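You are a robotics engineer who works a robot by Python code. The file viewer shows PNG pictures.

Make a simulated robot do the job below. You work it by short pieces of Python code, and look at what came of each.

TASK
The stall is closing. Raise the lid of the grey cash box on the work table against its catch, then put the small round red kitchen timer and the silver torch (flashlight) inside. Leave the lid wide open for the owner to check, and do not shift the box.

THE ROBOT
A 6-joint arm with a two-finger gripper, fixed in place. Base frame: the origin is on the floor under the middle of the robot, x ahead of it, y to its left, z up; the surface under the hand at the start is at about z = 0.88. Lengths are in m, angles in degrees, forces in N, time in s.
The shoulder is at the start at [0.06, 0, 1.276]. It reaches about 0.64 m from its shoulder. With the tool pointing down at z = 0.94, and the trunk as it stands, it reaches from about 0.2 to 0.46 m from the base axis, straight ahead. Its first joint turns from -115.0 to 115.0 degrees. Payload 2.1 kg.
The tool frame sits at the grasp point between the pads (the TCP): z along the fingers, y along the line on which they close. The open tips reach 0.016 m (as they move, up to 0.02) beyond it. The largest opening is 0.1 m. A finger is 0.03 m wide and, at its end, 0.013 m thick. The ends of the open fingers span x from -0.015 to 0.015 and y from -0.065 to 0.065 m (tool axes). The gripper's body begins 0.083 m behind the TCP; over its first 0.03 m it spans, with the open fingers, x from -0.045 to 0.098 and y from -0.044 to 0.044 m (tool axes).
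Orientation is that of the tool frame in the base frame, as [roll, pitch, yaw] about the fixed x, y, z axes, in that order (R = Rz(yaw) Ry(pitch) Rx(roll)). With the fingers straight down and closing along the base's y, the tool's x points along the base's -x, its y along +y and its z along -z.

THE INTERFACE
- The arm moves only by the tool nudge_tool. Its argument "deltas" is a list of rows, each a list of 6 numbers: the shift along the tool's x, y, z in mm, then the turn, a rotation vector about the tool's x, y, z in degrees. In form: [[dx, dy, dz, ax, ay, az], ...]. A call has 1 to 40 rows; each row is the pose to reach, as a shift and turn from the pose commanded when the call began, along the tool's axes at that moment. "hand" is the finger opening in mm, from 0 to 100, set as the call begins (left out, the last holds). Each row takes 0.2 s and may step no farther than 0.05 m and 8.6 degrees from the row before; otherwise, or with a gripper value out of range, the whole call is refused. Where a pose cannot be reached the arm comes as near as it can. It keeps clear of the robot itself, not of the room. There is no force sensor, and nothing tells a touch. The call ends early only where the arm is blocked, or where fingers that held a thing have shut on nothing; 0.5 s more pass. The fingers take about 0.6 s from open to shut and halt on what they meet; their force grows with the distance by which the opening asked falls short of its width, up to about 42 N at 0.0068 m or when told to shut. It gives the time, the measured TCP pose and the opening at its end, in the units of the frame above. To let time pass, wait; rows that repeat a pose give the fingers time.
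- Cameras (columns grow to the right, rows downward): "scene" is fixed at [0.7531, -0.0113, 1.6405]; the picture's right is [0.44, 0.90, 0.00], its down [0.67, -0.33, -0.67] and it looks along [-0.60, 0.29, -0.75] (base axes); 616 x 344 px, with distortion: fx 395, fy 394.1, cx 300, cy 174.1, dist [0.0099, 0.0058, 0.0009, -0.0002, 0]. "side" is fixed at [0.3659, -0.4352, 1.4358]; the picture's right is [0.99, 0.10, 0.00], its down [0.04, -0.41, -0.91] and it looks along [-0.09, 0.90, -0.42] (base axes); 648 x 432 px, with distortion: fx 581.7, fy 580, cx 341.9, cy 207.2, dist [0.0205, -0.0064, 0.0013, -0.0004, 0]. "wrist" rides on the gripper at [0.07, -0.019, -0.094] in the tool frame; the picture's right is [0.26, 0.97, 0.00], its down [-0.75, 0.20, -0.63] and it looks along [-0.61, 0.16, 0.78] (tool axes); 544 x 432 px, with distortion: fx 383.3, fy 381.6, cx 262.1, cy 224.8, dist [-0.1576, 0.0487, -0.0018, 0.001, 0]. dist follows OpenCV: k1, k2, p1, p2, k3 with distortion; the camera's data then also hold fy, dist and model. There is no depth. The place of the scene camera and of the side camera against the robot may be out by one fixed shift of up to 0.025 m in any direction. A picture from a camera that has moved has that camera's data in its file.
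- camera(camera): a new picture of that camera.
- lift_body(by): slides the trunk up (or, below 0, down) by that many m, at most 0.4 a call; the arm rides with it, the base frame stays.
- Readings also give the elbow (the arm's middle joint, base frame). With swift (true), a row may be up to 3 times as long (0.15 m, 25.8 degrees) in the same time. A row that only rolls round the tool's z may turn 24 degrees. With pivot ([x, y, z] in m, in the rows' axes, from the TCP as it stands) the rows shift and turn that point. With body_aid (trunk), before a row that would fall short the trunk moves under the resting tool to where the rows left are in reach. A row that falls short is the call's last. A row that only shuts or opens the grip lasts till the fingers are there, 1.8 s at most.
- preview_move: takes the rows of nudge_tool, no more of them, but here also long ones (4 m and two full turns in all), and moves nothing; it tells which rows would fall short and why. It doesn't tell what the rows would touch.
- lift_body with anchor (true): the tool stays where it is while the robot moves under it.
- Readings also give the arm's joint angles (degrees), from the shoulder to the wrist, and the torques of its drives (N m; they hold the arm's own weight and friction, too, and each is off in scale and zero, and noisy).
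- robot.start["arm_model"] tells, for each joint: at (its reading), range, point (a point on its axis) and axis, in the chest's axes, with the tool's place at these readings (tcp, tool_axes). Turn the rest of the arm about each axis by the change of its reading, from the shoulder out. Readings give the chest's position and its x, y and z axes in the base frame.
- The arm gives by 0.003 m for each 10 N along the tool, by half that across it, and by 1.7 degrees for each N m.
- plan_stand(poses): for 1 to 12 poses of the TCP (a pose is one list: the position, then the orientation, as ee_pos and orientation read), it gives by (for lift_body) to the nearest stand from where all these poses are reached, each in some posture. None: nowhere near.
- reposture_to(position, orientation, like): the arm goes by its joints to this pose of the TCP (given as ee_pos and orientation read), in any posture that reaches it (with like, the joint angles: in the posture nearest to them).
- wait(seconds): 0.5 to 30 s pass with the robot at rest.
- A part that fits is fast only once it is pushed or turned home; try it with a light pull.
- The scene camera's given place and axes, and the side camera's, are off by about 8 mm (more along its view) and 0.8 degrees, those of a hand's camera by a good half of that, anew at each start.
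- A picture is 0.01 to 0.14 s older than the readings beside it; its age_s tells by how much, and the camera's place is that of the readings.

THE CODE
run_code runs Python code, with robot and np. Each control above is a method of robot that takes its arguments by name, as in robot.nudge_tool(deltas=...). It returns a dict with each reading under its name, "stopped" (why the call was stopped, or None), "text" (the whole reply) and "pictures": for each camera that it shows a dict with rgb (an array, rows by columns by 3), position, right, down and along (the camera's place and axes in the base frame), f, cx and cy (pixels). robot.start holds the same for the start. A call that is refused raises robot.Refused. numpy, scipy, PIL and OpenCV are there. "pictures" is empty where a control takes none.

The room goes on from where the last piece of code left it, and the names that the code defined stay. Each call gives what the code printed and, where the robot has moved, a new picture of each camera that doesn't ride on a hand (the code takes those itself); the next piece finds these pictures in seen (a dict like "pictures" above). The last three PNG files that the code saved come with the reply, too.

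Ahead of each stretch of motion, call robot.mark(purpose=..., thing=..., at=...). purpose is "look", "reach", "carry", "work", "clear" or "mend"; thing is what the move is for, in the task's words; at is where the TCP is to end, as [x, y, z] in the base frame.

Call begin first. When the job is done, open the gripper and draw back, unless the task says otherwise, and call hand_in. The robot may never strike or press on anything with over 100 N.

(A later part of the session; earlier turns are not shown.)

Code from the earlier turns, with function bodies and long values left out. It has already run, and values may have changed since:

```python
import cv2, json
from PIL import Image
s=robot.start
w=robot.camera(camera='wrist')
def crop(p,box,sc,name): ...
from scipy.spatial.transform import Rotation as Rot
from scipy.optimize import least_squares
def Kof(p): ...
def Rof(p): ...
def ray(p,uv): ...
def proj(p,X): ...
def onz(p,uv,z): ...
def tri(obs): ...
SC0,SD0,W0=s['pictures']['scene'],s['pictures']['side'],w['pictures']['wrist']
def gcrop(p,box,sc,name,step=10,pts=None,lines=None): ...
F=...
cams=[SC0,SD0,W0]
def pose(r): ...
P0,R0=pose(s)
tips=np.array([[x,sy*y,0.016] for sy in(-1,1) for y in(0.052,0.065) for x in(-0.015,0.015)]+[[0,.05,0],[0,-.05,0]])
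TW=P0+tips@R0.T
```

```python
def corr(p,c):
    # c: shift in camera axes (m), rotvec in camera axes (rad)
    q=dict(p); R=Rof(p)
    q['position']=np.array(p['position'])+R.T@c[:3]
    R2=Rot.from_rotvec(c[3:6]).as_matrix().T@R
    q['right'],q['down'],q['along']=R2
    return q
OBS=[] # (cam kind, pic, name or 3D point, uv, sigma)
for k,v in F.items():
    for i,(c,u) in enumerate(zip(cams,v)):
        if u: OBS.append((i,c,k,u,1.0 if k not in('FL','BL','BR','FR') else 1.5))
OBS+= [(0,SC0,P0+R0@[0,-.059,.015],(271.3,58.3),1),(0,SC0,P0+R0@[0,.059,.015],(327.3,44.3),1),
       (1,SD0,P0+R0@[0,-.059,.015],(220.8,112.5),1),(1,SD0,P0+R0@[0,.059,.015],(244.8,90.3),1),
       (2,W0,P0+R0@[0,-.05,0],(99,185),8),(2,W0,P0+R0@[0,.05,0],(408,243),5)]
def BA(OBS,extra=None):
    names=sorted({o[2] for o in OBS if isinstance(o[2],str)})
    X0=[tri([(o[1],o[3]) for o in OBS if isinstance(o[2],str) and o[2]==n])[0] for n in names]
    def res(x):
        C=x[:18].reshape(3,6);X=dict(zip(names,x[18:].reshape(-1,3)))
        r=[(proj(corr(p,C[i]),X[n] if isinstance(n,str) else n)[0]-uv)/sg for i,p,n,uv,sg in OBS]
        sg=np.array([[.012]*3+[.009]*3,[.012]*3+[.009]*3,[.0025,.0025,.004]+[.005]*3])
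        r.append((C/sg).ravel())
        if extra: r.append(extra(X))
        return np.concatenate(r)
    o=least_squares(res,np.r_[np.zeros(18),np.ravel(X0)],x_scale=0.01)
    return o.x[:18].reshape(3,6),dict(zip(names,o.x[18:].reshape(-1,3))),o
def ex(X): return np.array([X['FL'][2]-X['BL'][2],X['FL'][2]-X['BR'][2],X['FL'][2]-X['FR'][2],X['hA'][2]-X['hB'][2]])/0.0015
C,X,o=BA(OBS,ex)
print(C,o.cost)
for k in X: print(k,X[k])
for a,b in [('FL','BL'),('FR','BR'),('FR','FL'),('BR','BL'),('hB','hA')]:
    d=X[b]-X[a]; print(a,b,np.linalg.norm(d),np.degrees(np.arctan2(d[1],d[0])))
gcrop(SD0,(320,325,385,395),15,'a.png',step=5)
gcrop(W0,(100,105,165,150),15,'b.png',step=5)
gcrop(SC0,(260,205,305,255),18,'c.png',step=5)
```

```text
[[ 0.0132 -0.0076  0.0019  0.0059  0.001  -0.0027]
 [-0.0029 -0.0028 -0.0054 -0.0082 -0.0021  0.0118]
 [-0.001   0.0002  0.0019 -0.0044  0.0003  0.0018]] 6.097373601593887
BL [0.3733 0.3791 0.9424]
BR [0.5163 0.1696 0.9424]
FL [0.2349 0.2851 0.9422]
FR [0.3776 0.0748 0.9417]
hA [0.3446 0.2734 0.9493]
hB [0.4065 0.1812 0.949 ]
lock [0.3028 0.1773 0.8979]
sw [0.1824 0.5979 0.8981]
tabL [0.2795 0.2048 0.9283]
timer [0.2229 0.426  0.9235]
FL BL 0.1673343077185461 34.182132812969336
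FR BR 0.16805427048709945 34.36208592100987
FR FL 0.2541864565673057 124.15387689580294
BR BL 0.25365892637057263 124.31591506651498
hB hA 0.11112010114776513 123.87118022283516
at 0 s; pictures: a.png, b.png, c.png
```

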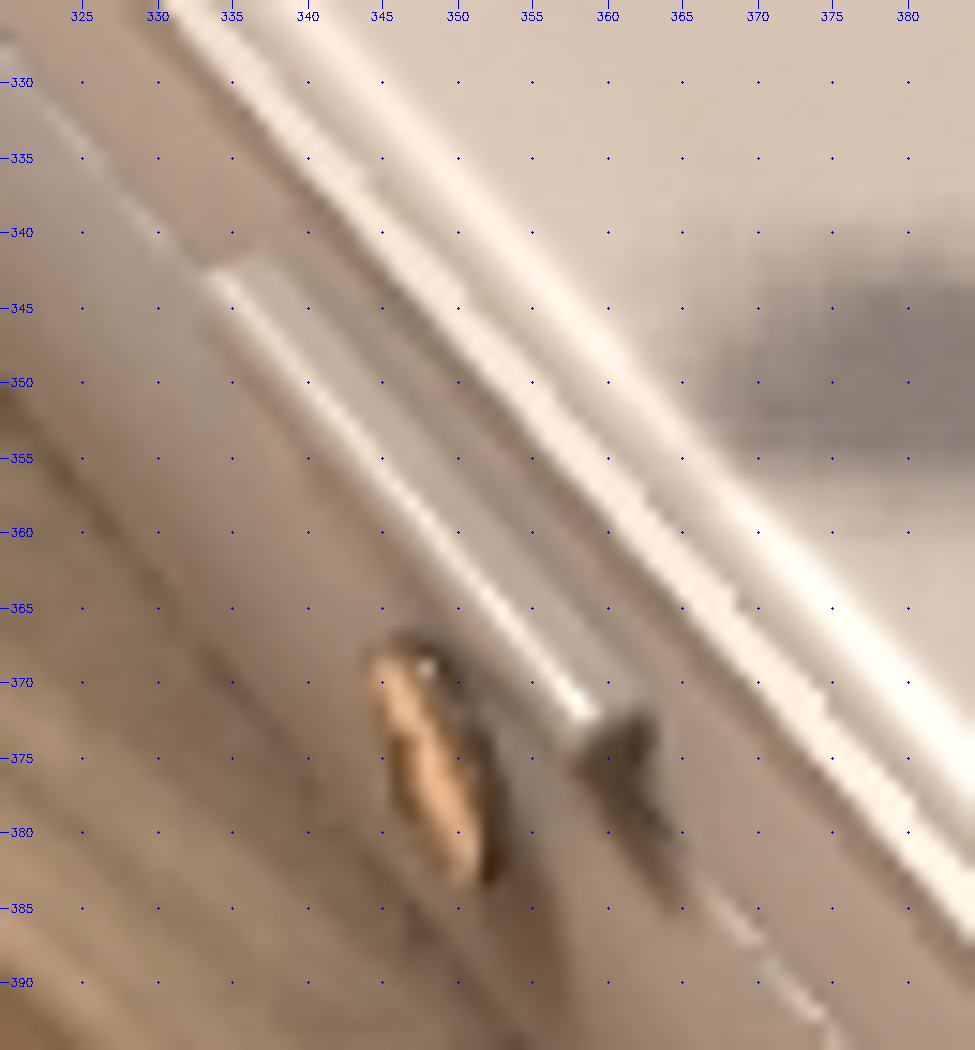

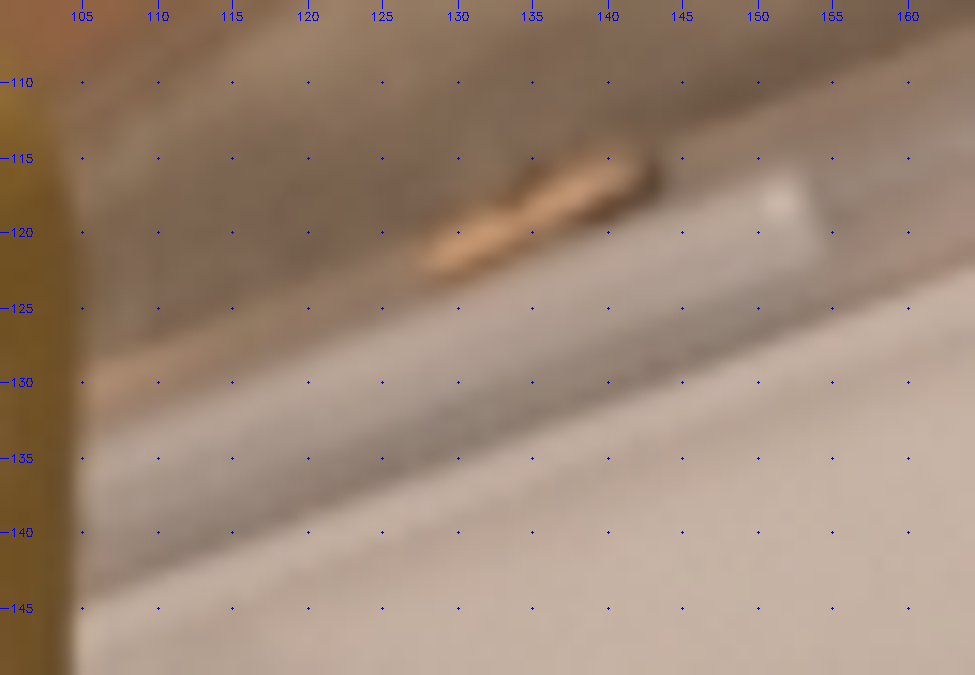

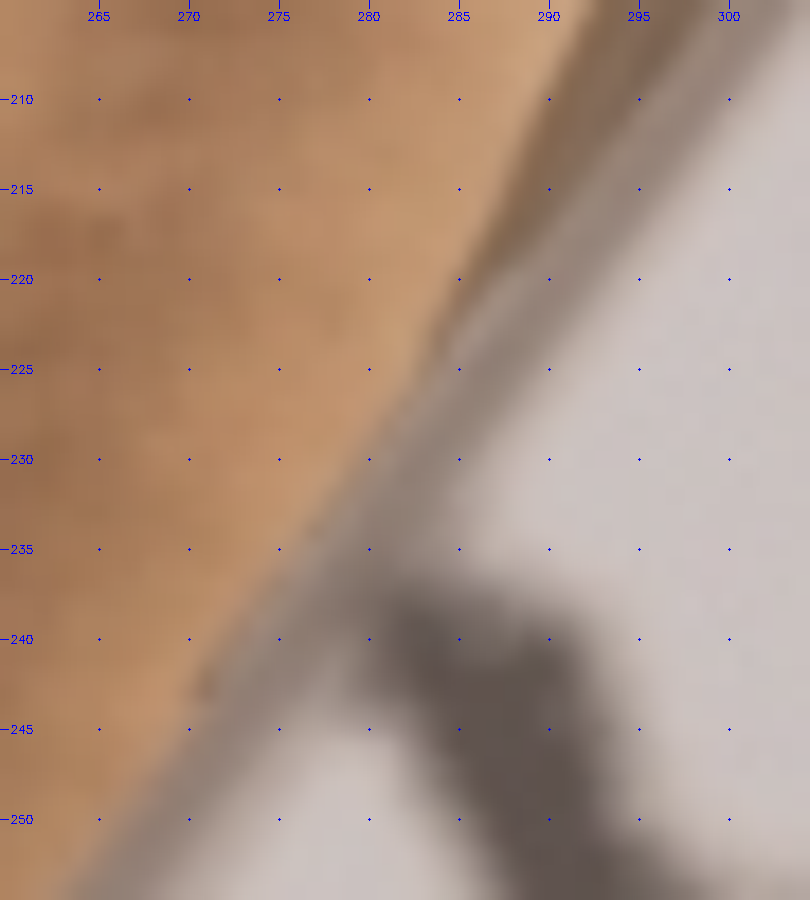

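```python
yaw=np.radians(34.2); U=np.array([np.cos(yaw),np.sin(yaw),0]);V=np.array([-np.sin(yaw),np.cos(yaw),0]);Z=np.array([0,0,1.])
O=(X['FL']+X['FR'])/2; O[2]=0
B=lambda u,v,z:O+u*U+v*V+z*Z
toB=lambda P:np.array([(P-O)@U,(P-O)@V,P[2]])
def onpl(p,uv,P,n):
    o,d=ray(p,uv); return o+d*((P-o)@n)/(d@n)
sc,sd,wr=corr(SC0,C[0]),corr(SD0,C[1]),corr(W0,C[2])
for k in X: print(k,toB(X[k]))
print('seam front',[toB(onpl(sd,uv,O,U)) for uv in[(322,330),(330,340),(370,388.5),(400,423)]])
print('bottom front',[toB(onpl(sd,uv,O,U)) for uv in[(320,351),(334,368),(378,426)]],[toB(onpl(wr,uv,O,U)) for uv in[(150,111.5),(220,86)]])
print('tab root',[toB(onpl(sd,uv,O,U)) for uv in[(337.3,341),(362.8,371.5),(363,376)]],toB(onpl(wr,(154.5,121.5),O,U)))
print('tab end',[toB(onpl(sd,uv,B(0,-.036,0),V)) for uv in[(357.5,375.5),(358.5,372.8),(362.8,371.5),(359,377.7)]])
print('seam right',[toB(onpl(sd,uv,B(0,-.127,0),V)) for uv in[(415,422.5),(508,381)]])
print('bottom right',[toB(onpl(sd,uv,B(0,-.127,0),V)) for uv in[(450,431),(500,407.5)]],[toB(onpl(sc,uv,B(0,-.127,0),V)) for uv in[(260,296),(315,328)]])
print('hinge',[toB(onz(sc,uv,0.919)) for uv in[(373.3,237.5),(365.7,250.5),(344.3,291),(334.5,309)]])
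am=s['arm_model']; AT=np.array(am['at']);PT=np.array(am['point']);AX=np.array(am['axis']);RG=np.array(am['range'])
def fk(q,cz=1.2763):
    R=np.eye(3);t=np.zeros(3);pts=[]
    for i in range(7):
        pts.append(R@PT[i]+t+[0,0,cz])
        if i==2: continue
        Ri=Rot.from_rotvec(AX[i]*np.radians(q[i]-AT[i])).as_matrix()
        t=t+R@(PT[i]-Ri@PT[i]);R=R@Ri
    return R@am['tcp']+t+[0,0,cz],R@np.array(am['tool_axes']).T,np.array(pts)
idx=[0,1,3,4,5,6]
def ik(P,R,q0,cz=1.2763):
    def f(x):
        q=np.zeros(7);q[idx]=x;p,r,_=fk(q,cz)
        return np.r_[(p-P)*1000,np.degrees(Rot.from_matrix(R.T@r).as_rotvec())*3]
    o=least_squares(f,np.clip(np.array(q0)[idx],RG[idx,0]+.1,RG[idx,1]-.1),bounds=(RG[idx,0],RG[idx,1]))
    q=np.zeros(7);q[idx]=o.x;return q,np.linalg.norm(o.fun)
def Rtool(yawd,tilt=0,roll=0):
    # fingers down, closing along y; tilt>0: fingers lean outward (along the yawed x)
    return Rot.from_euler('ZYX',[yawd,-tilt,roll],degrees=True).as_matrix()@np.diag([-1.,1,-1])
for tilt in(10,20,30,40):
    for th in(0,45,90,110):
        a=np.radians(th);P=B(.171-.175*np.cos(a),0,.92+.175*np.sin(a));R=Rtool(34.2,tilt);P=P-R@[-.011,0,.011]
        q,e=ik(P,R,AT);print(tilt,th,P,q.round(0),round(e,1))
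```

```text
BL [0.1674 0.127  0.9424]
BR [ 0.1679 -0.1266  0.9424]
FL [0.0001 0.1271 0.9422]
FR [-0.0001 -0.1271  0.9417]
hA [0.0842 0.0558 0.9493]
hB [ 0.0836 -0.0553  0.949 ]
lock [-0.0043 -0.0003  0.8979]
sw [0.1326 0.4153 0.8981]
tabL [-0.0081  0.0356  0.9283]
timer [0.0693 0.2503 0.9235]
seam front [array([-0.    ,  0.0866,  0.9137]), array([-0.   ,  0.061,  0.913]), array([ 0.    , -0.0506,  0.9123]), array([-0.    , -0.1196,  0.9148])]
bottom front [array([-0.    ,  0.0959,  0.8686]), array([-0.    ,  0.0502,  0.8701]), array([ 0.    , -0.0713,  0.8668])] [array([-0.    ,  0.0135,  0.876 ]), array([-0.    ,  0.1143,  0.8782])]
tab root [array([-0.    ,  0.0383,  0.9268]), array([-0.    , -0.0322,  0.9261]), array([-0.    , -0.0328,  0.9191])] [0.     0.0326 0.9231]
tab end [array([-0.0101, -0.036 ,  0.9267]), array([-0.0086, -0.036 ,  0.9305]), array([-0.0022, -0.036 ,  0.9299]), array([-0.0079, -0.036 ,  0.9221])]
seam right [array([ 0.0163, -0.127 ,  0.9142]), array([ 0.1615, -0.127 ,  0.9145])]
bottom right [array([ 0.0715, -0.127 ,  0.873 ]), array([ 0.1535, -0.127 ,  0.8733])] [array([ 0.023 , -0.127 ,  0.8781]), array([ 0.1507, -0.127 ,  0.8749])]
hinge [array([0.1738, 0.0919, 0.919 ]), array([0.1725, 0.0539, 0.919 ]), array([ 0.1728, -0.0507,  0.919 ]), array([ 0.1724, -0.0927,  0.919 ])]
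10 0 [0.2924 0.1705 0.9289] [-37.  64.   0. 113.   4.  -7.  -1.] 0.0
10 45 [0.3348 0.1994 1.0527] [-36.  41.   0. 106.  -1.  23.   3.] 0.0
10 90 [0.4371 0.2689 1.1039] [-36.  76.   0.  16.  -0.  77.   1.] 2.0
10 110 [0.4866 0.3026 1.0934] [-35.  79.   0.  16.  -0.  65.   1.] 38.6
20 0 [0.2913 0.1698 0.9266] [-37.  66.   0. 122.   2. -28.   1.] 0.0
20 45 [0.3337 0.1986 1.0503] [-37.  38.   0. 119. -16.   3.  18.] 0.0
20 90 [0.436  0.2681 1.1016] [-36.  55.   0.  64.  -1.  41.   2.] 0.0
20 110 [0.4855 0.3018 1.091 ] [-36.  80.   0.  16.  -1.  60.   2.] 14.6
30 0 [0.2905 0.1693 0.924 ] [-38.  72.   0. 128.   2. -50.   2.] 0.0
30 45 [0.3329 0.1981 1.0478] [-37.  38.   0. 131.   4. -19.  -2.] 0.0
30 90 [0.4352 0.2676 1.099 ] [-36.  47.   0.  85.  -3.  18.   4.] 0.0
30 110 [0.4847 0.3013 1.0885] [-36.  68.   0.  45.  -1.  37.   2.] 0.0
40 0 [0.2901 0.169  0.9214] [-38.  81.   0. 129.   3. -70.   2.] 0.0
40 45 [0.3325 0.1978 1.0451] [-37.  43.   0. 139.   3. -41.   0.] 0.0
40 90 [0.4348 0.2674 1.0964] [-36.  45.   0.  99.  19.  -4. -17.] 0.0
40 110 [0.4843 0.301  1.0858] [-36.  60.   0.  69.  -6.  11.   7.] 0.0
at 0 s; pictures: none, as the robot has not moved
```

```python
from scipy.spatial.transform import Slerp
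from scipy.interpolate import CubicSpline, PchipInterpolator
CMD=[P0.copy(),R0.copy()]
def rows_of(poses):
    Pc,Rc=CMD
    return [list(map(float,np.r_[Rc.T@(P-Pc)*1000,np.degrees(Rot.from_matrix(Rc.T@R).as_rotvec())])) for P,R in poses]
def ease(n,ramp=.3):
    t=np.linspace(0,1,400);v=np.minimum(1,np.minimum(t,1-t)/ramp);v=np.sin(v*np.pi/2)
    c=np.r_[0,np.cumsum((v[1:]+v[:-1])/2)];c/=c[-1]
    return np.interp(np.arange(1,n+1)/n,t,c)
def bez(ctrl,R1,step=.035,rstep=6,rwin=(0,1),nmin=3):
    from math import comb
    ctrl=np.array([CMD[0]]+list(ctrl));k=len(ctrl)-1;t=np.linspace(0,1,500)
    Cv=sum(comb(k,i)*(t**i*(1-t)**(k-i))[:,None]*ctrl[i] for i in range(k+1))
    L=np.r_[0,np.cumsum(np.linalg.norm(np.diff(Cv,axis=0),axis=1))]
    sl=Slerp([0,1],Rot.from_matrix([CMD[1],R1]))
    for n in range(nmin,60):
        e=ease(n);Ps=np.array([np.interp(e*L[-1],L,Cv[:,j]) for j in range(3)]).T
        f=np.clip((e-rwin[0])/(rwin[1]-rwin[0]),0,1)
        if rwin!=(0,1): f=.5*f+.5*f*f*(3-2*f)
        Rs=sl(f);ang=np.degrees((Rot.from_matrix(CMD[1]).inv()*Rot.from_matrix(R1)).magnitude())
        if np.max(np.diff(np.r_[0,e]))*L[-1]<=step and np.max(np.diff(np.r_[0,f]))*ang<=rstep: break
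    return list(zip(Ps,Rs.as_matrix()))
LOG=[]
def go(poses,hand=None,**kw):
    a=dict(deltas=rows_of(poses),**kw)
    if hand is not None: a['hand']=hand
    r=robot.nudge_tool(**a);LOG.append(r)
    CMD[0],CMD[1]=np.array(poses[-1][0]),np.array(poses[-1][1])
    P,R=pose(r)
    print(r['text']);print('stopped',r['stopped'],'| meas-cmd mm (box axes)',(toB(P)-toB(CMD[0]))*1000,'deg',np.degrees(Rot.from_matrix(CMD[1].T@R).as_rotvec()),'box',toB(P))
    return r
def prev(poses):
    print(len(poses),robot.preview_move(deltas=rows_of(poses))['text'])
def wrist(): return robot.camera(camera='wrist')['pictures']['wrist']
Rg=Rtool(34.2,0)
Ppre=B(-.022,0,1.0)
path=bez([Ppre+[-0.02,0.0,.13],Ppre],Rg,step=.04)
prev(path)
print(ik(B(-.016,0,.935),Rg,AT))
```

```text
11 every row is in reach
(array([-36.3243,  64.6099,   0.    , 101.0448,  -0.0559,  14.3555,   2.1871]), np.float64(7.103936821250277e-13))
at 0 s; pictures: scene, side
```

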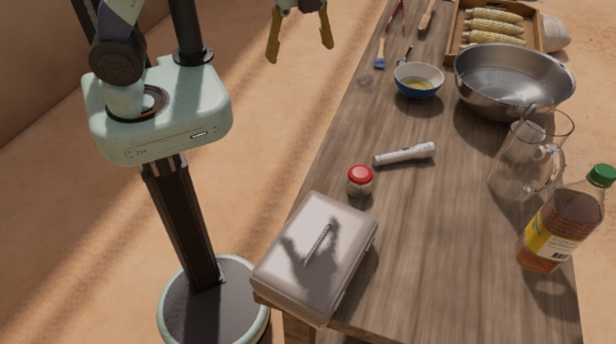

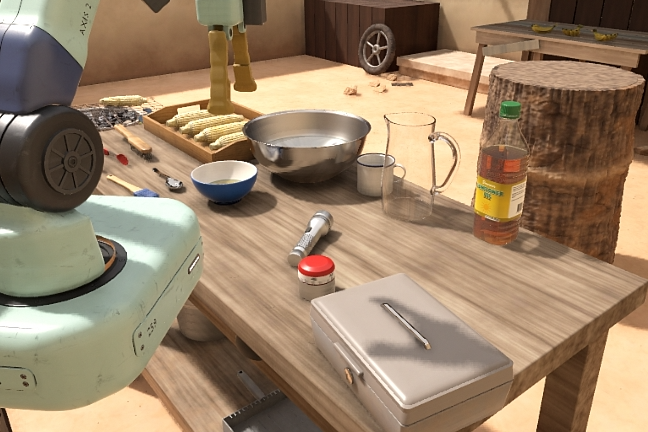

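```python
robot.mark(purpose='reach',thing='lid of the grey cash box',at=list(map(float,B(-.016,0,.935))))
r1=go(path,hand=82)
W1=wrist();SC1=robot.camera(camera='scene')['pictures']['scene'];SD1=robot.camera(camera='side')['pictures']['side']
gcrop(W1,(0,0,544,432),2.5,'a.png',step=20,pts=list(X.values()))
gcrop(SD1,(280,230,420,400),7,'b.png')
gcrop(SC1,(230,160,340,280),9,'c.png')
```

```text
t: 2.8
ee_pos: [0.2879, 0.1675, 1.0005]
orientation: [179.9, -0.1, -145.9]
gripper_width: 0.0817
joint angles: [-36.1, 48.4, 0.0, 110.8, 0.4, 20.9, 1.5]
joint torques: [-0.89, -5.86, 0.34, -1.26, 0.02, -0.1, -0.04]
elbow: [0.2091, 0.1058, 1.3985]
joints allow a turn about the tool's z of: [170.0, -170.0]
trunk travel left (down, up): [-0.911, 0.079]
chest position: [0.0004, 0.0005, 1.2763]
chest axes: [[1.0, 0.0, -0.0001], [0.0, 1.0, -0.0002], [0.0001, 0.0002, 1.0]]
stopped None | meas-cmd mm (box axes) [-0.1628 -0.0007  0.5   ] deg [-0.1001  0.0999  0.1001] box [-0.0222 -0.      1.0005]
at 3 s; pictures: scene, side, a.png, b.png, c.png
```

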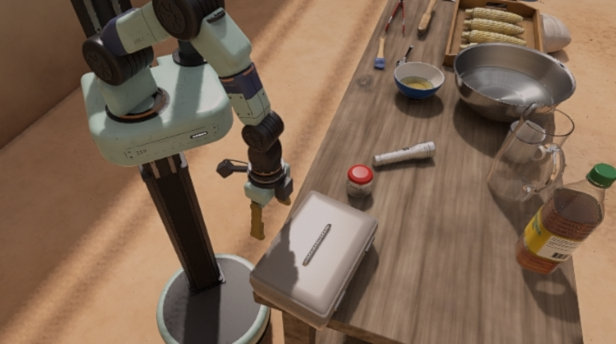

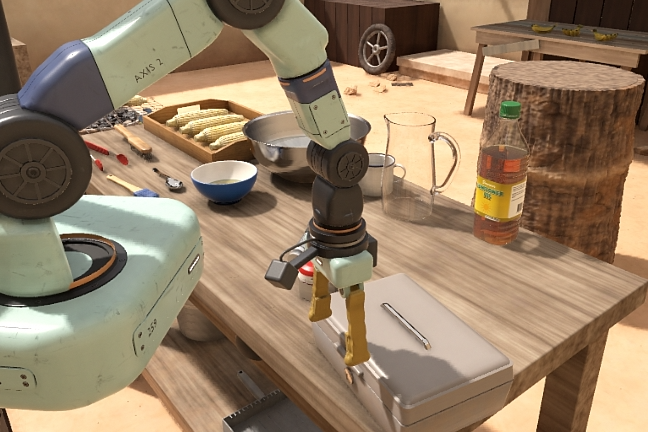

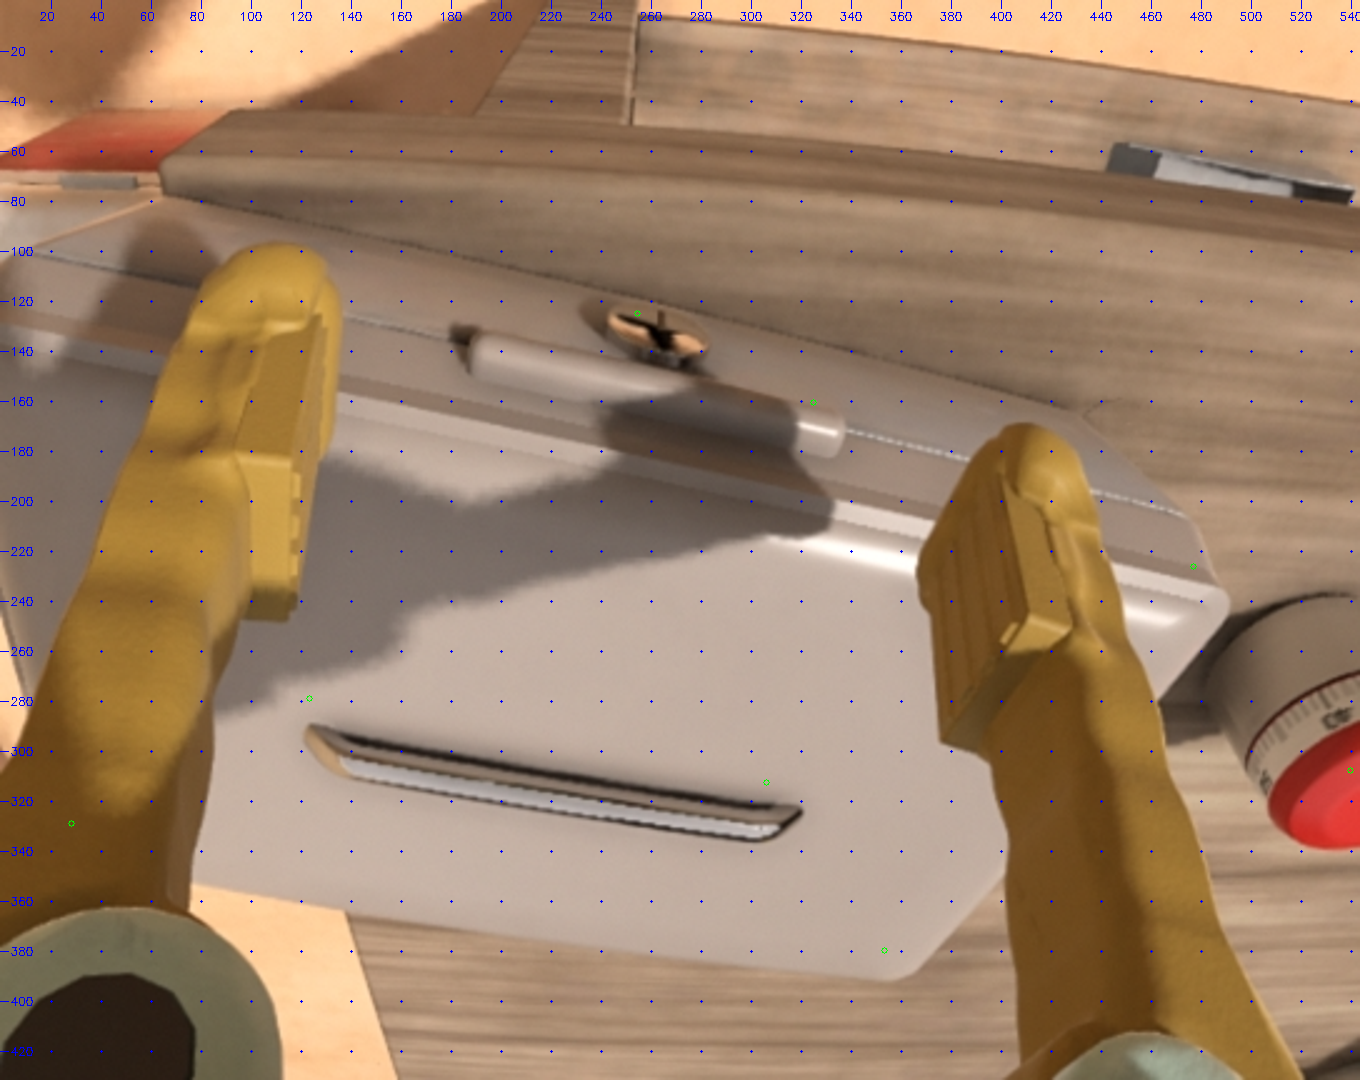

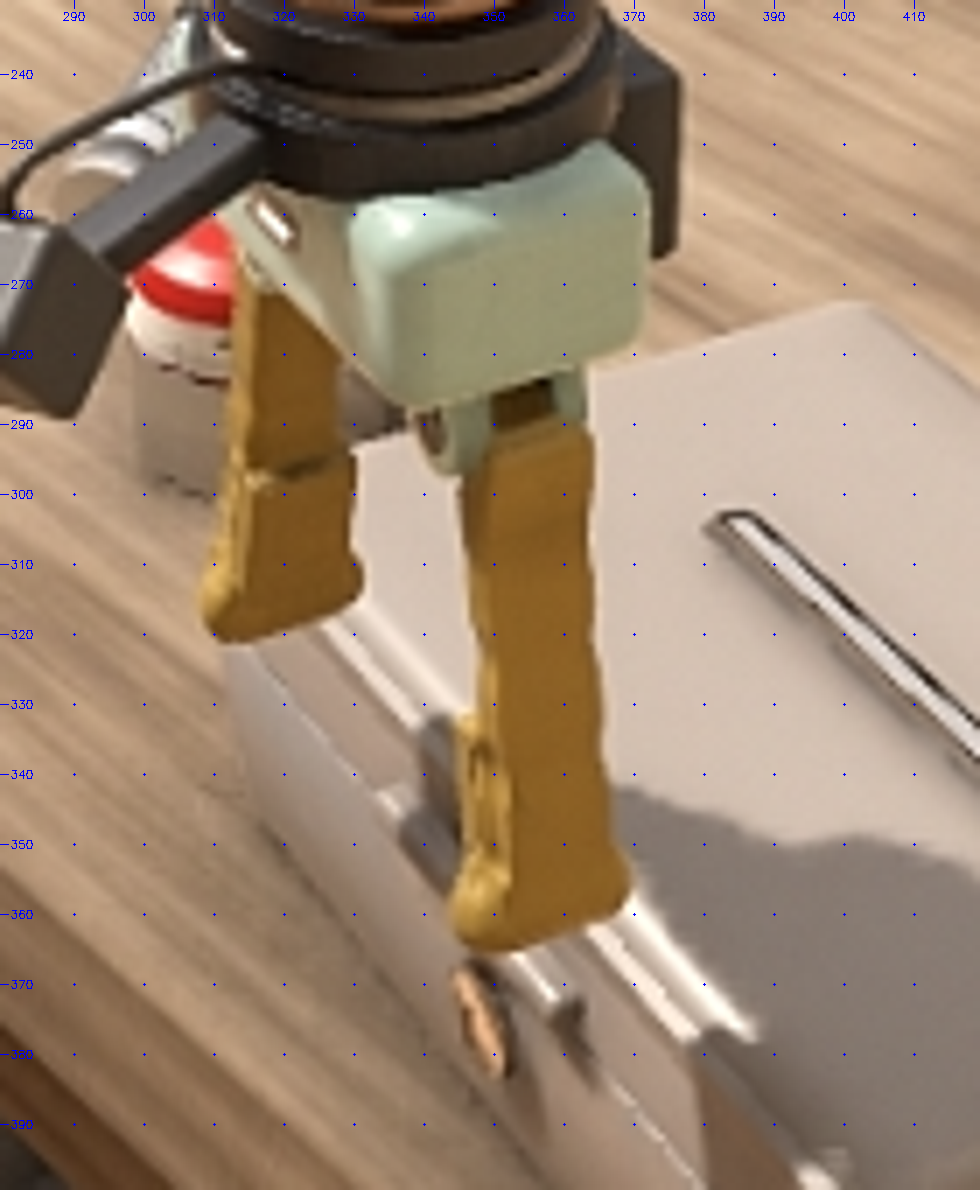

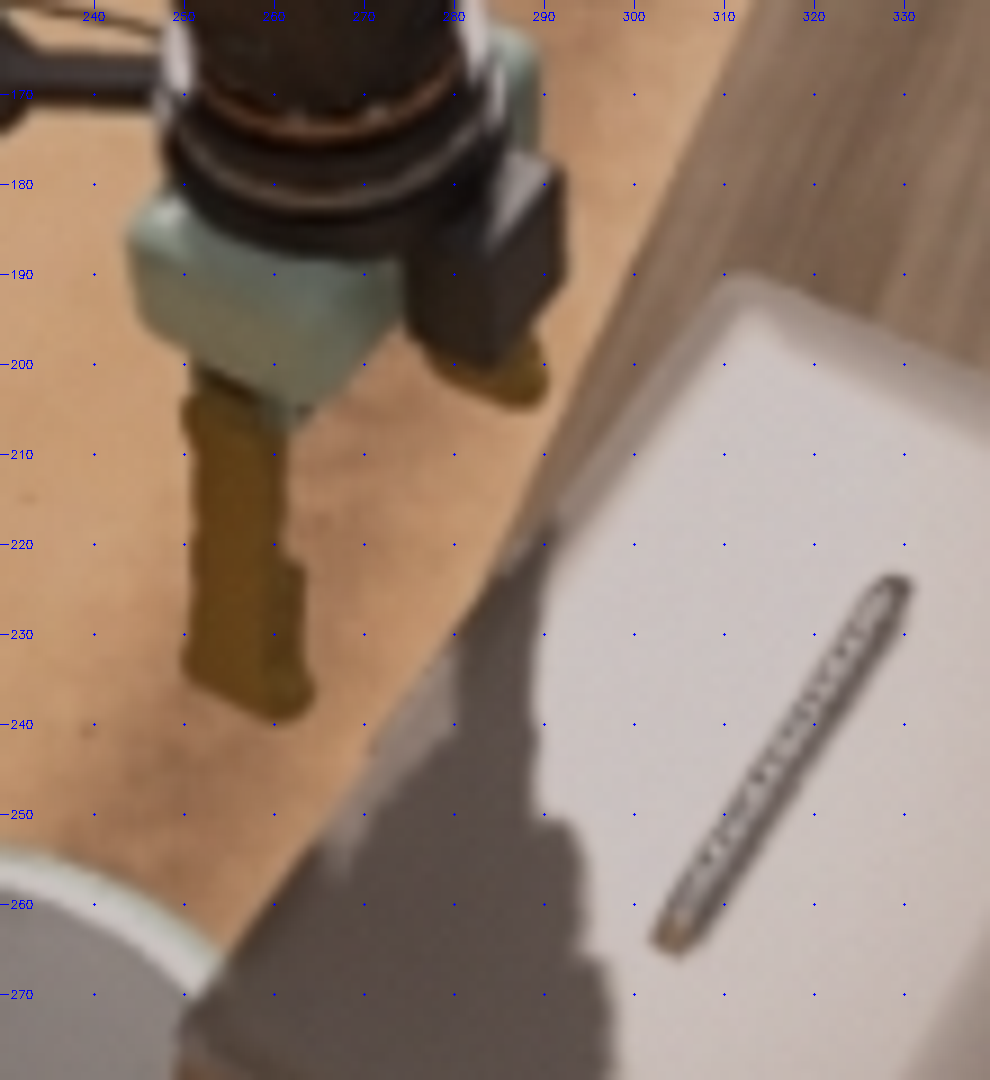

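```python
gcrop(W1,(160,105,360,225),6.5,'a.png')
gcrop(W1,(350,155,500,315),7,'b.png')
gcrop(W1,(50,85,170,260),6.5,'c.png')
```

```text
at 3 s; pictures: a.png, b.png, c.png
```

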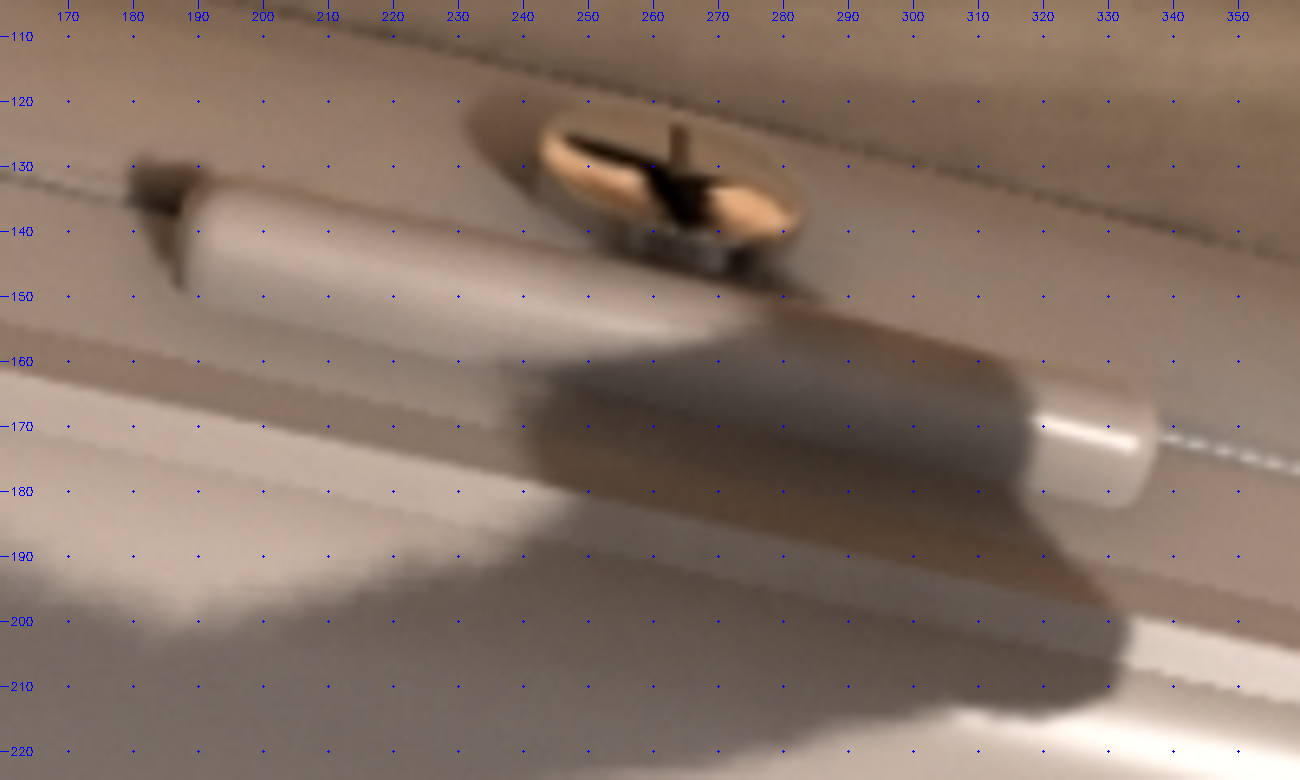

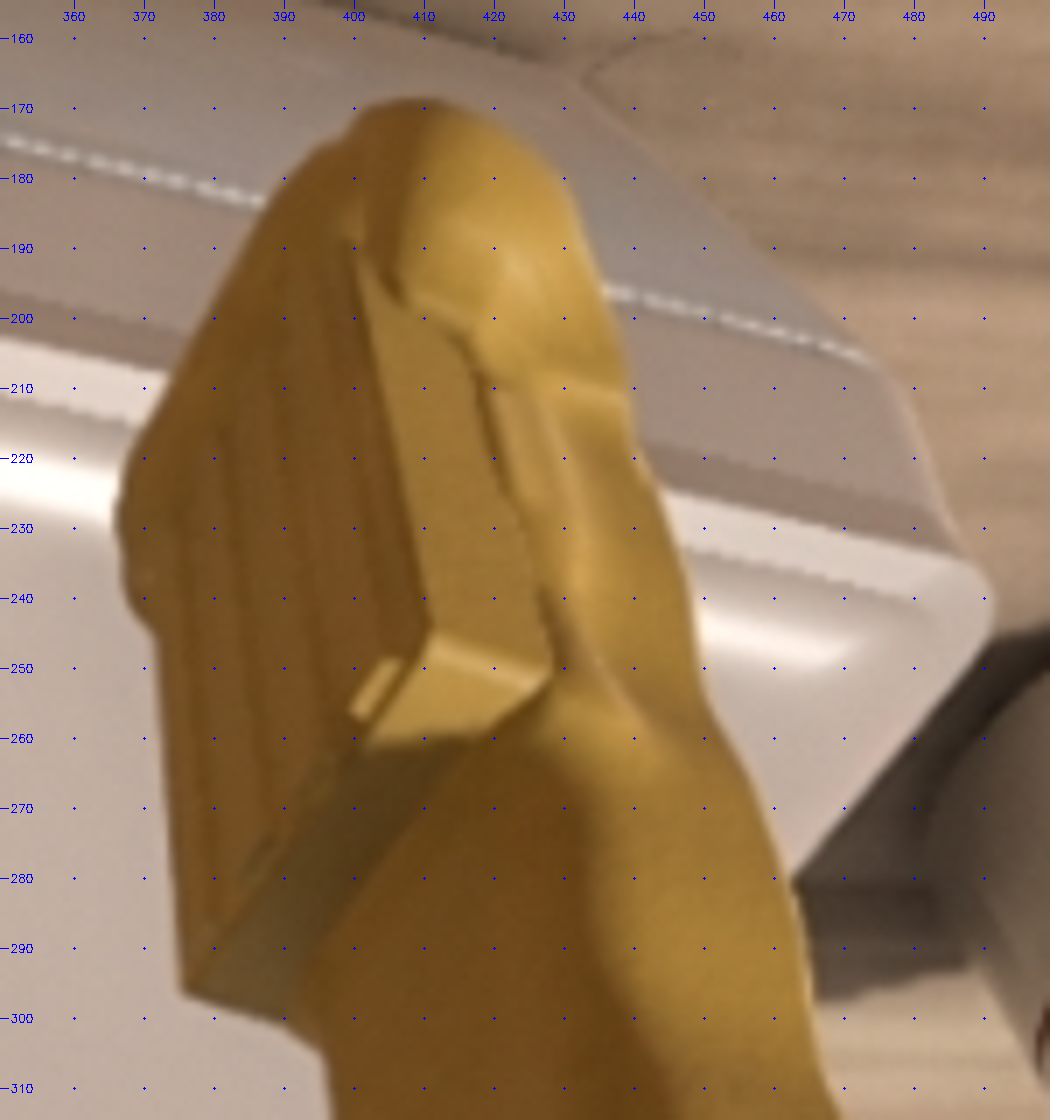

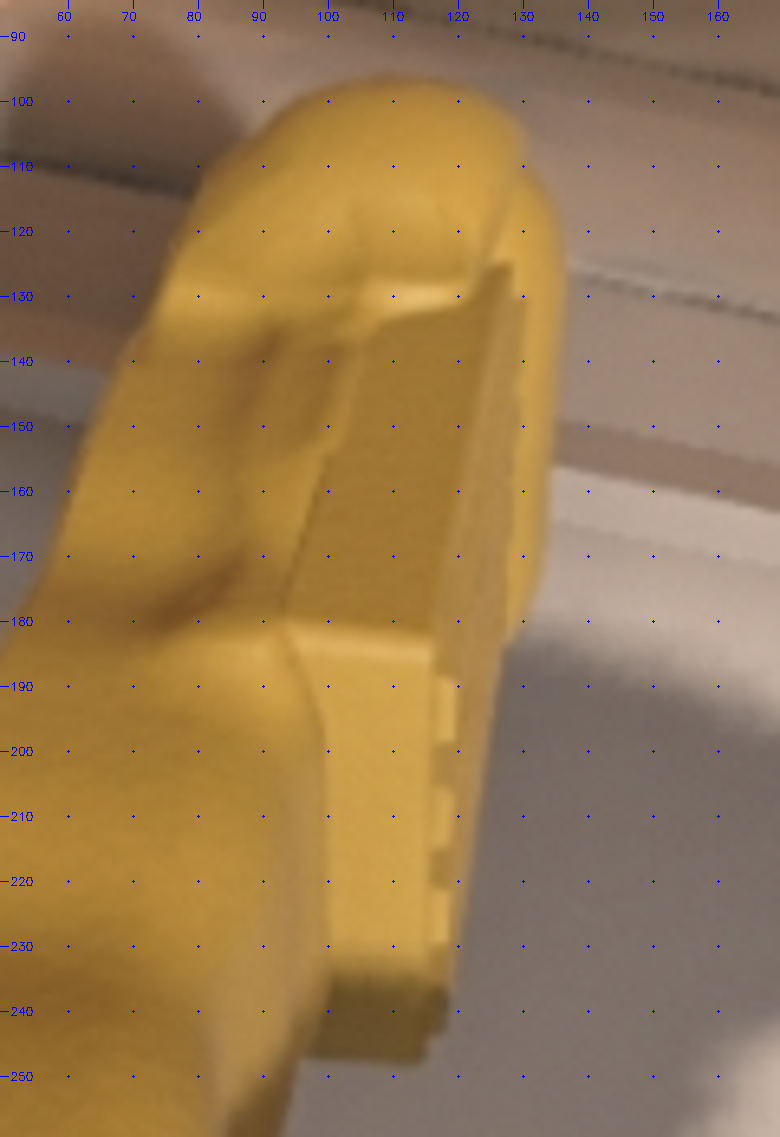

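```python
P1,R1=pose(r1)
par=dict(ox=O[0],oy=O[1],yaw=yaw,D=.168,Wh=.127,zt=.875,zs=.914,ze=.94,tw=.035,td=.009,tz1=.926,tz0=.92,lu=-.004,lz=.898,hz=.947,hv=.056,
         pw=.01,py1=.038,pz1=-.012,py0=.046,pz0=-.014,hu=.171,hgz=.914,tx=.2229,ty=.426,tz=.9235,sx=.1824,sy=.5979,sz=.898)
PN=list(par)
def lineres(p,A,Bp,uv):
    o,d=ray(p,uv);n=np.cross(A-o,Bp-o);n/=np.linalg.norm(n);return d@n*p['f']
MORE=[]
def model(x,verbose=False):
    C=x[:18].reshape(3,6);g=dict(zip(PN,x[18:]));G=type('G',(),g)
    u=np.array([np.cos(G.yaw),np.sin(G.yaw),0]);v=np.array([-u[1],u[0],0]);b=lambda a,c,z:np.array([G.ox,G.oy,z])+a*u+c*v
    sc,sd,w0,w1=corr(SC0,C[0]),corr(SD0,C[1]),corr(W0,C[2]),corr(W1,C[2])
    r=[]
    def pt(n,p,P,uv,sg=1):
        e=proj(p,P)[0]-uv;r.extend(e/sg)
        if verbose: print(n,e.round(1),end='; ')
    def ln(n,p,A,Bp,uvs,sg=.7):
        e=np.array([lineres(p,A,Bp,uv) for uv in uvs]);r.extend(e/sg)
        if verbose: print(n,e.round(1),end='; ')
    for sy,a,c,d,e in[(-1,(220.5,108.5),(356.6,357.3),(270.4,57.4),(257,234.9)),(1,(244.8,86.4),(319.6,313.9),(327.4,43.4),(283.3,200.3))]:
        T0=P0+R0@[0,sy*.0585,.0095];T1=P1+R1@[0,sy*.0485,.0115]
        pt('tip sd0',sd,T0,a,.7);pt('tip sd1',sd,T1,c,.7);pt('tip sc0',sc,T0,d,.7);pt('tip sc1',sc,T1,e,.7)
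    for sx,sy,uv in[(1,1,(411,245)),(-1,1,(375.5,296)),(1,-1,(116,183)),(-1,-1,(114.5,247.5))]: pt('pad1',w1,P1+R1@[sx*G.pw,sy*G.py1,G.pz1],uv,1.5)
    for sx,sy,uv in[(1,1,(430.5,252)),(-1,1,(394,301)),(-1,-1,(92,246.5))]: pt('pad0',w0,P0+R0@[sx*G.pw,sy*G.py0,G.pz0],uv,2.5)
    for p,ua,ub,sg in[(sc,(329.3,225),(304,264),1),(sd,(381.5,304.5),(427.8,347.5),1),(w0,(198,183),(123,205.5),1),(w1,(319,323),(124,291),2.5)]:
        pt('hA',p,b(G.D/2,G.hv,G.hz),ua,sg);pt('hB',p,b(G.D/2,-G.hv,G.hz),ub,sg)
    for p,uv in[(sd,(347.7,375.5)),(w0,(134.5,119)),(w1,(263,131.3))]: pt('lock',p,b(G.lu,0,G.lz),uv,.8)
    for p,uv in zip((sc,sd,w0),F['timer']): pt('timer',p,[G.tx,G.ty,G.tz],uv,1.2)
    for p,uv in zip((sc,sd,w0),F['sw']): pt('sw',p,[G.sx,G.sy,G.sz],uv,1)
    fr=lambda a,z:(b(a,-.1,z),b(a,.1,z)); si=lambda c,z:(b(0,c,z),b(.1,c,z))
    ln('seamF sd',sd,*fr(0,G.zs),[(322,330),(330,340),(370,388.5),(375,394)])
    ln('seamF w1',w1,*fr(0,G.zs),[(50,107.7),(138,125.5),(170,133.5),(341,172),(380,182),(470,205)])
    ln('botF sd',sd,*fr(0,G.zt),[(320,351),(334,368),(378,426)],1.5)
    ln('botF w1',w1,*fr(0,G.zt),[(130,90),(220,110.5),(300,129.5),(350,142.5),(420,161)])
    ln('botF w0',w0,*fr(0,G.zt),[(110,128),(150,111.5),(220,86)],1)
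    ln('edgeF w1',w1,*fr(0,G.ze),[(140,157.3),(170,163),(240,178.7),(340,200),(370,207.5),(450,225.3),(480,233)])
    ln('edgeF w0',w0,*fr(0,G.ze),[(110,142.3),(130,134.3),(160,123.3)],1)
    ln('edgeF sd',sd,*fr(0,G.ze),[(335,330),(350,347.7),(380,382.7)])
    ln('seamR sd',sd,*si(-G.Wh,G.zs),[(415,422.5),(508,381)])
    ln('edgeR sd',sd,*si(-G.Wh,G.ze),[(413,407),(508,366.3)])
    ln('botR sd',sd,*si(-G.Wh,G.zt),[(450,431),(500,407.5)],1)
    ln('botR sc',sc,*si(-G.Wh,G.zt),[(260,296),(315,328)],1)
    for p,uv in[(sc,F['BL'][0]),(sd,F['BL'][1]),(w0,F['BL'][2]),(w1,(363,393))]: pt('BL',p,b(G.D,G.Wh,G.ze+.001),uv,1.5)
    for p,uv in[(sc,F['FL'][0]),(sd,F['FL'][1]),(w0,F['FL'][2]),(w1,(496,237))]: pt('FL',p,b(0,G.Wh,G.ze),uv,2)
    for p,uv in zip((sc,sd,w0),F['BR']): pt('BR',p,b(G.D,-G.Wh,G.ze),uv,1.5)
    for p,uv in zip((sc,sd),F['FR']): pt('FR',p,b(0,-G.Wh,G.ze),uv,1.5)
    ln('hinge',sc,*fr(G.hu,G.zs),[(373.3,237.5),(365.7,250.5),(344.3,291),(334.5,309)])
    r.append((G.hgz-G.zs)/.001)
    pt('tabroot',w1,b(0,-G.tw,G.tz1),(187.5,149.5));pt('tabroot',w1,b(0,G.tw,G.tz1),(334,183));
    pt('tabroot sd',sd,b(0,-G.tw,G.tz1),(363,371.5));pt('tabroot sd',sd,b(0,G.tw,G.tz1),(337.5,340.7));pt('tabroot w0',w0,b(0,G.tw,G.tz1),(154.7,121.5))
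    ln('tabfront w1',w1,*fr(-G.td+.0004,G.tz0+.001),[(200,132),(250,143),(320,161)])
    ln('tabfront w0',w0,*fr(-G.td+.0004,G.tz0+.001),[(110,131.3),(150,116.5)],1)
    pt('tabend',sd,b(-G.td,-G.tw,(G.tz0+G.tz1)/2),(357.5,375.7),.7)
    r.append((G.tz1-G.tz0-.006)/.001)
    sg=np.array([[.012]*3+[.009]*3,[.012]*3+[.009]*3,[.0025,.0025,.004]+[.005]*3]);r.extend((C/sg).ravel())
    for f in MORE: f(C,G,b,pt,ln,fr,si)
    return np.array(r)
x=np.r_[C.ravel(),[par[k] for k in PN]]
o=least_squares(model,x,x_scale=.01,loss='soft_l1');x=o.x;model(x,True)
cov=np.linalg.inv(o.jac.T@o.jac);sd_=np.sqrt(np.diag(cov))
print();print(o.cost);print(x[:18].reshape(3,6));print(sd_[:18].reshape(3,6))
for k,v,e in zip(PN,x[18:],sd_[18:]): print(k,round(v,4),round(e,4))
for W_,(P_,R_) in[(W0,(P0,R0)),(W1,(P1,R1))]: print(R_.T@(W_['position']-P_),(Rof(W_)@R_).ravel())
```

```text
tip sd0 [-0.4  0.3]; tip sd1 [-0.2 -0.1]; tip sc0 [-0.   0.3]; tip sc1 [ 0.2 -0.5]; tip sd0 [ 0.4 -0.2]; tip sd1 [-0.1 -0. ]; tip sc0 [ 0.1 -0. ]; tip sc1 [0.2 0.2]; pad1 [0.5 0.1]; pad1 [ 0.5 -0.1]; pad1 [ 0.4 -0.3]; pad1 [0.3 0.2]; pad0 [-2.4  0.5]; pad0 [-2.4  0.8]; pad0 [-11.   -1.3]; hA [ 0.  -0.8]; hB [-0.6  0.9]; hA [0.2 0.2]; hB [-0.4  0.6]; hA [-0.4 -0.6]; hB [-0.6  0.8]; hA [-1.8  0.9]; hB [2.  0.9]; lock [-0.1 -0. ]; lock [ 0.6 -0. ]; lock [0.8 0.1]; timer [-0.   0.4]; timer [-1.1  0.2]; timer [0.1 0.6]; sw [-0.2 -0.1]; sw [0.  0.2]; sw [0.1 0.2]; seamF sd [ 0.1 -0.1 -0.3 -0. ]; seamF w1 [-0.1 -0.5  0.5 -0.3  0.1  0.2]; botF sd [-1.  -0.5 -1.6]; botF w1 [-0.   0.3 -0.1  0.1 -0.3]; botF w0 [1.3 0.7 1.3]; edgeF w1 [ 0.4 -0.1  0.5 -0.4  0.3 -0.4  0.2]; edgeF w0 [-0.9 -1.2 -0.9]; edgeF sd [ 0.2 -0.1 -0.2]; seamR sd [ 0.2 -0.6]; edgeR sd [0.7 0.1]; botR sd [ 0.3 -0.2]; botR sc [-0.3  0.2]; BL [ 0.7 -0.8]; BL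 [ 0.6 -0.1]; BL [-0.   0.6]; BL [-0.2 -1.8]; FL [-0.3 -0.3]; FL [-1.7 -0.5]; FL [-1.  0.]; FL [ 1.2 -0.2]; BR [0.7 0.3]; BR [0.8 1.4]; BR [-0.5 -0.3]; FR [-1.  -0.6]; FR [-0.2 -0.5]; hinge [ 0.4 -0.1 -0.  -0.2]; tabroot [-0.3  0.5]; tabroot [-0.5  0. ]; tabroot sd [0.2 0.4]; tabroot sd [-0.5  0.3]; tabroot w0 [0.  0.7]; tabfront w1 [-0.1 -0.5  0.8]; tabfront w0 [-0.1  0.6]; tabend [0.2 0.2]; 
26.67433908941761
[[ 0.0149 -0.0171  0.0221  0.0062  0.0007 -0.0043]
 [-0.0095 -0.0075  0.0231 -0.0047  0.0014  0.0013]
 [ 0.001   0.0015  0.0047 -0.009  -0.0023  0.0011]]
[[0.0046 0.0068 0.0025 0.0083 0.0059 0.0032]
 [0.0033 0.0036 0.0018 0.0046 0.0044 0.0025]
 [0.0004 0.0008 0.0018 0.0023 0.0027 0.0026]]
ox 0.3022 0.0006
oy 0.1843 0.0009
yaw 0.5988 0.0033
D 0.1632 0.0011
Wh 0.1229 0.0007
zt 0.8923 0.0016
zs 0.9311 0.0013
ze 0.957 0.0012
tw 0.0346 0.0004
td 0.0079 0.0006
tz1 0.9434 0.0013
tz0 0.9375 0.0015
lu -0.0029 0.0008
lz 0.9125 0.0017
hz 0.9628 0.0014
hv 0.0541 0.0007
pw 0.0107 0.0003
py1 0.038 0.0007
pz1 -0.0206 0.0012
py0 0.0454 0.0012
pz0 -0.0197 0.0013
hu 0.1675 0.0014
hgz 0.9311 0.0017
tx 0.2222 0.0017
ty 0.4229 0.002
tz 0.9378 0.0028
sx 0.1833 0.0017
sy 0.5885 0.0032
sz 0.9137 0.0034
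[ 0.0703 -0.0179 -0.0952] [ 0.2593  0.9658 -0.0015 -0.7514  0.2008 -0.6286 -0.6067  0.1642  0.7777]
[ 0.0693 -0.0197 -0.0964] [ 0.2613  0.9652 -0.0009 -0.7503  0.2026 -0.6295 -0.6073  0.165   0.7771]
at 3 s; pictures: none, as the robot has not moved
```

```python
MR=Rot.from_matrix([Rof(W0)@R0,Rof(W1)@R1]).mean().as_matrix(); MP=np.array([.07,-.019,-.0945])
def mount(p,P,R):
    q=dict(p);q['position']=P+R@MP;q['right'],q['down'],q['along']=MR@R.T;return q
def blend(Ra,Rb): return Rot.from_matrix([Ra,Rb]).mean().as_matrix()
R0=blend(R0,Rof(W0).T@MR);R1=blend(R1,Rof(W1).T@MR)
W0=mount(W0,P0,R0);W1=mount(W1,P1,R1)
def model2(x,verbose=False):
    C=x[:18].reshape(3,6)
    a=Rof(SC0).T@C[0,:3];b=Rof(SD0).T@C[1,:3]
    return np.r_[model(x,verbose),(a-b)/.007]
def fit(verbose=True):
    global x,C,G,O,U,V,yaw
    o=least_squares(model2,x,x_scale=.01,loss='soft_l1');x=o.x
    if verbose: model2(x,True)
    sd_=np.sqrt(np.diag(np.linalg.pinv(o.jac.T@o.jac)))
    C=x[:18].reshape(3,6);G=type('G',(),dict(zip(PN,x[18:])))
    print();print(o.cost);print(C)
    print({k:(round(float(v),4),round(float(e),4)) for k,v,e in zip(PN,x[18:],sd_[18:])})
    O=np.array([G.ox,G.oy,0]);yaw=G.yaw;U=np.array([np.cos(yaw),np.sin(yaw),0]);V=np.array([-np.sin(yaw),np.cos(yaw),0])
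fit()
def boxlines(zs):
    L=[]
    for z in zs:
        c=[B(0,-G.Wh,z),B(0,G.Wh,z),B(G.D,G.Wh,z),B(G.D,-G.Wh,z)]
        L+=[(c[i],c[(i+1)%4]) for i in range(4)]
    return L
L=boxlines([G.zt,G.zs,G.ze])
gcrop(corr(SD1,C[1]),(290,245,525,432),5.5,'a.png',lines=L)
gcrop(corr(SC1,C[0]),(240,180,400,340),7,'b.png',lines=L+[(B(G.hu,-.1,G.zs),B(G.hu,.1,G.zs))])
print(np.degrees(yaw),toB(P1))
```

```text
tip sd0 [-0.4  0.2]; tip sd1 [ 0.1 -0.1]; tip sc0 [-0.   0.3]; tip sc1 [ 0.2 -0.4]; tip sd0 [ 0.4 -0.3]; tip sd1 [ 0.1 -0. ]; tip sc0 [0.1 0. ]; tip sc1 [0.2 0.2]; pad1 [-0.1 -0. ]; pad1 [ 0.3 -0.3]; pad1 [0.1 0. ]; pad1 [-0.1  0.3]; pad0 [ 0.  -0.3]; pad0 [-0.4  0.4]; pad0 [-0.3 -0.1]; hA [-0.1 -0.8]; hB [-0.6  0.7]; hA [0.2 0.3]; hB [-0.6  0.6]; hA [-0.2 -0.9]; hB [-0.4  0.7]; hA [-2.   1.5]; hB [1.3 1.7]; lock [-0.2 -0.1]; lock [ 0.8 -0.2]; lock [0.5 0.1]; timer [-0.1  0.4]; timer [-1.1  0.2]; timer [0.1 0.6]; sw [-0.2 -0. ]; sw [-0.1  0.2]; sw [0.1 0.2]; seamF sd [ 0.2 -0.1 -0.3  0. ]; seamF w1 [-0.1 -0.5  0.5 -0.3  0.1  0.2]; botF sd [-0.8 -0.3 -1.5]; botF w1 [-0.   0.3 -0.1  0.  -0.4]; botF w0 [1.4 0.7 1.3]; edgeF w1 [ 0.5 -0.1  0.5 -0.3  0.3 -0.3  0.2]; edgeF w0 [-0.8 -1.1 -0.9]; edgeF sd [ 0.2 -0.1 -0.2]; seamR sd [ 0.2 -0.6]; edgeR sd [0.8 0.2]; botR sd [ 0.1 -0.3]; botR sc [-0.3  0.3]; BL [ 0.5 -0.9]; BL [ 0.5 -0. ]; BL [0.1 0.5]; BL [-0.3 -0.7]; FL [-0.3 -0.2]; FL [-1.6 -0.4]; FL [-0.5 -0.2]; FL [ 1.3 -0.2]; BR [ 0.6 -0. ]; BR [0.5 1.4]; BR [-0.7 -0.1]; FR [-0.9 -0.7]; FR [-0.2 -0.6]; hinge [ 0.4 -0.1 -0.  -0.2]; tabroot [-0.4  0.6]; tabroot [-0.9  0. ]; tabroot sd [0.2 0.4]; tabroot sd [-0.4  0.4]; tabroot w0 [0.4 0.6]; tabfront w1 [-0.1 -0.5  0.8]; tabfront w0 [-0.1  0.6]; tabend [0.2 0.1]; 
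21.746083417823233
[[ 0.0152 -0.0156  0.022   0.0081  0.0002 -0.0041]
 [-0.0095 -0.0074  0.0237 -0.0046  0.0012  0.0019]
 [-0.0001  0.0038  0.0045 -0.0044  0.0016  0.002 ]]
{'ox': (0.302, 0.0006), 'oy': (0.1845, 0.0009), 'yaw': (0.5988, 0.0033), 'D': (0.1628, 0.0011), 'Wh': (0.1227, 0.0007), 'zt': (0.8916, 0.0015), 'zs': (0.9309, 0.0013), 'ze': (0.9569, 0.0012), 'tw': (0.0344, 0.0004), 'td': (0.0079, 0.0006), 'tz1': (0.9432, 0.0013), 'tz0': (0.9373, 0.0014), 'lu': (-0.0031, 0.0008), 'lz': (0.9127, 0.0017), 'hz': (0.9626, 0.0014), 'hv': (0.0539, 0.0007), 'pw': (0.0105, 0.0003), 'py1': (0.0376, 0.0007), 'pz1': (-0.0207, 0.0012), 'py0': (0.0433, 0.0009), 'pz0': (-0.0218, 0.0013), 'hu': (0.1674, 0.0014), 'hgz': (0.9309, 0.0017), 'tx': (0.222, 0.0017), 'ty': (0.4225, 0.002), 'tz': (0.9381, 0.0028), 'sx': (0.1829, 0.0017), 'sy': (0.5887, 0.0031), 'sz': (0.9136, 0.0034)}
34.30973298925965 [-0.0212 -0.0061  1.0005]
at 3 s; pictures: a.png, b.png
```

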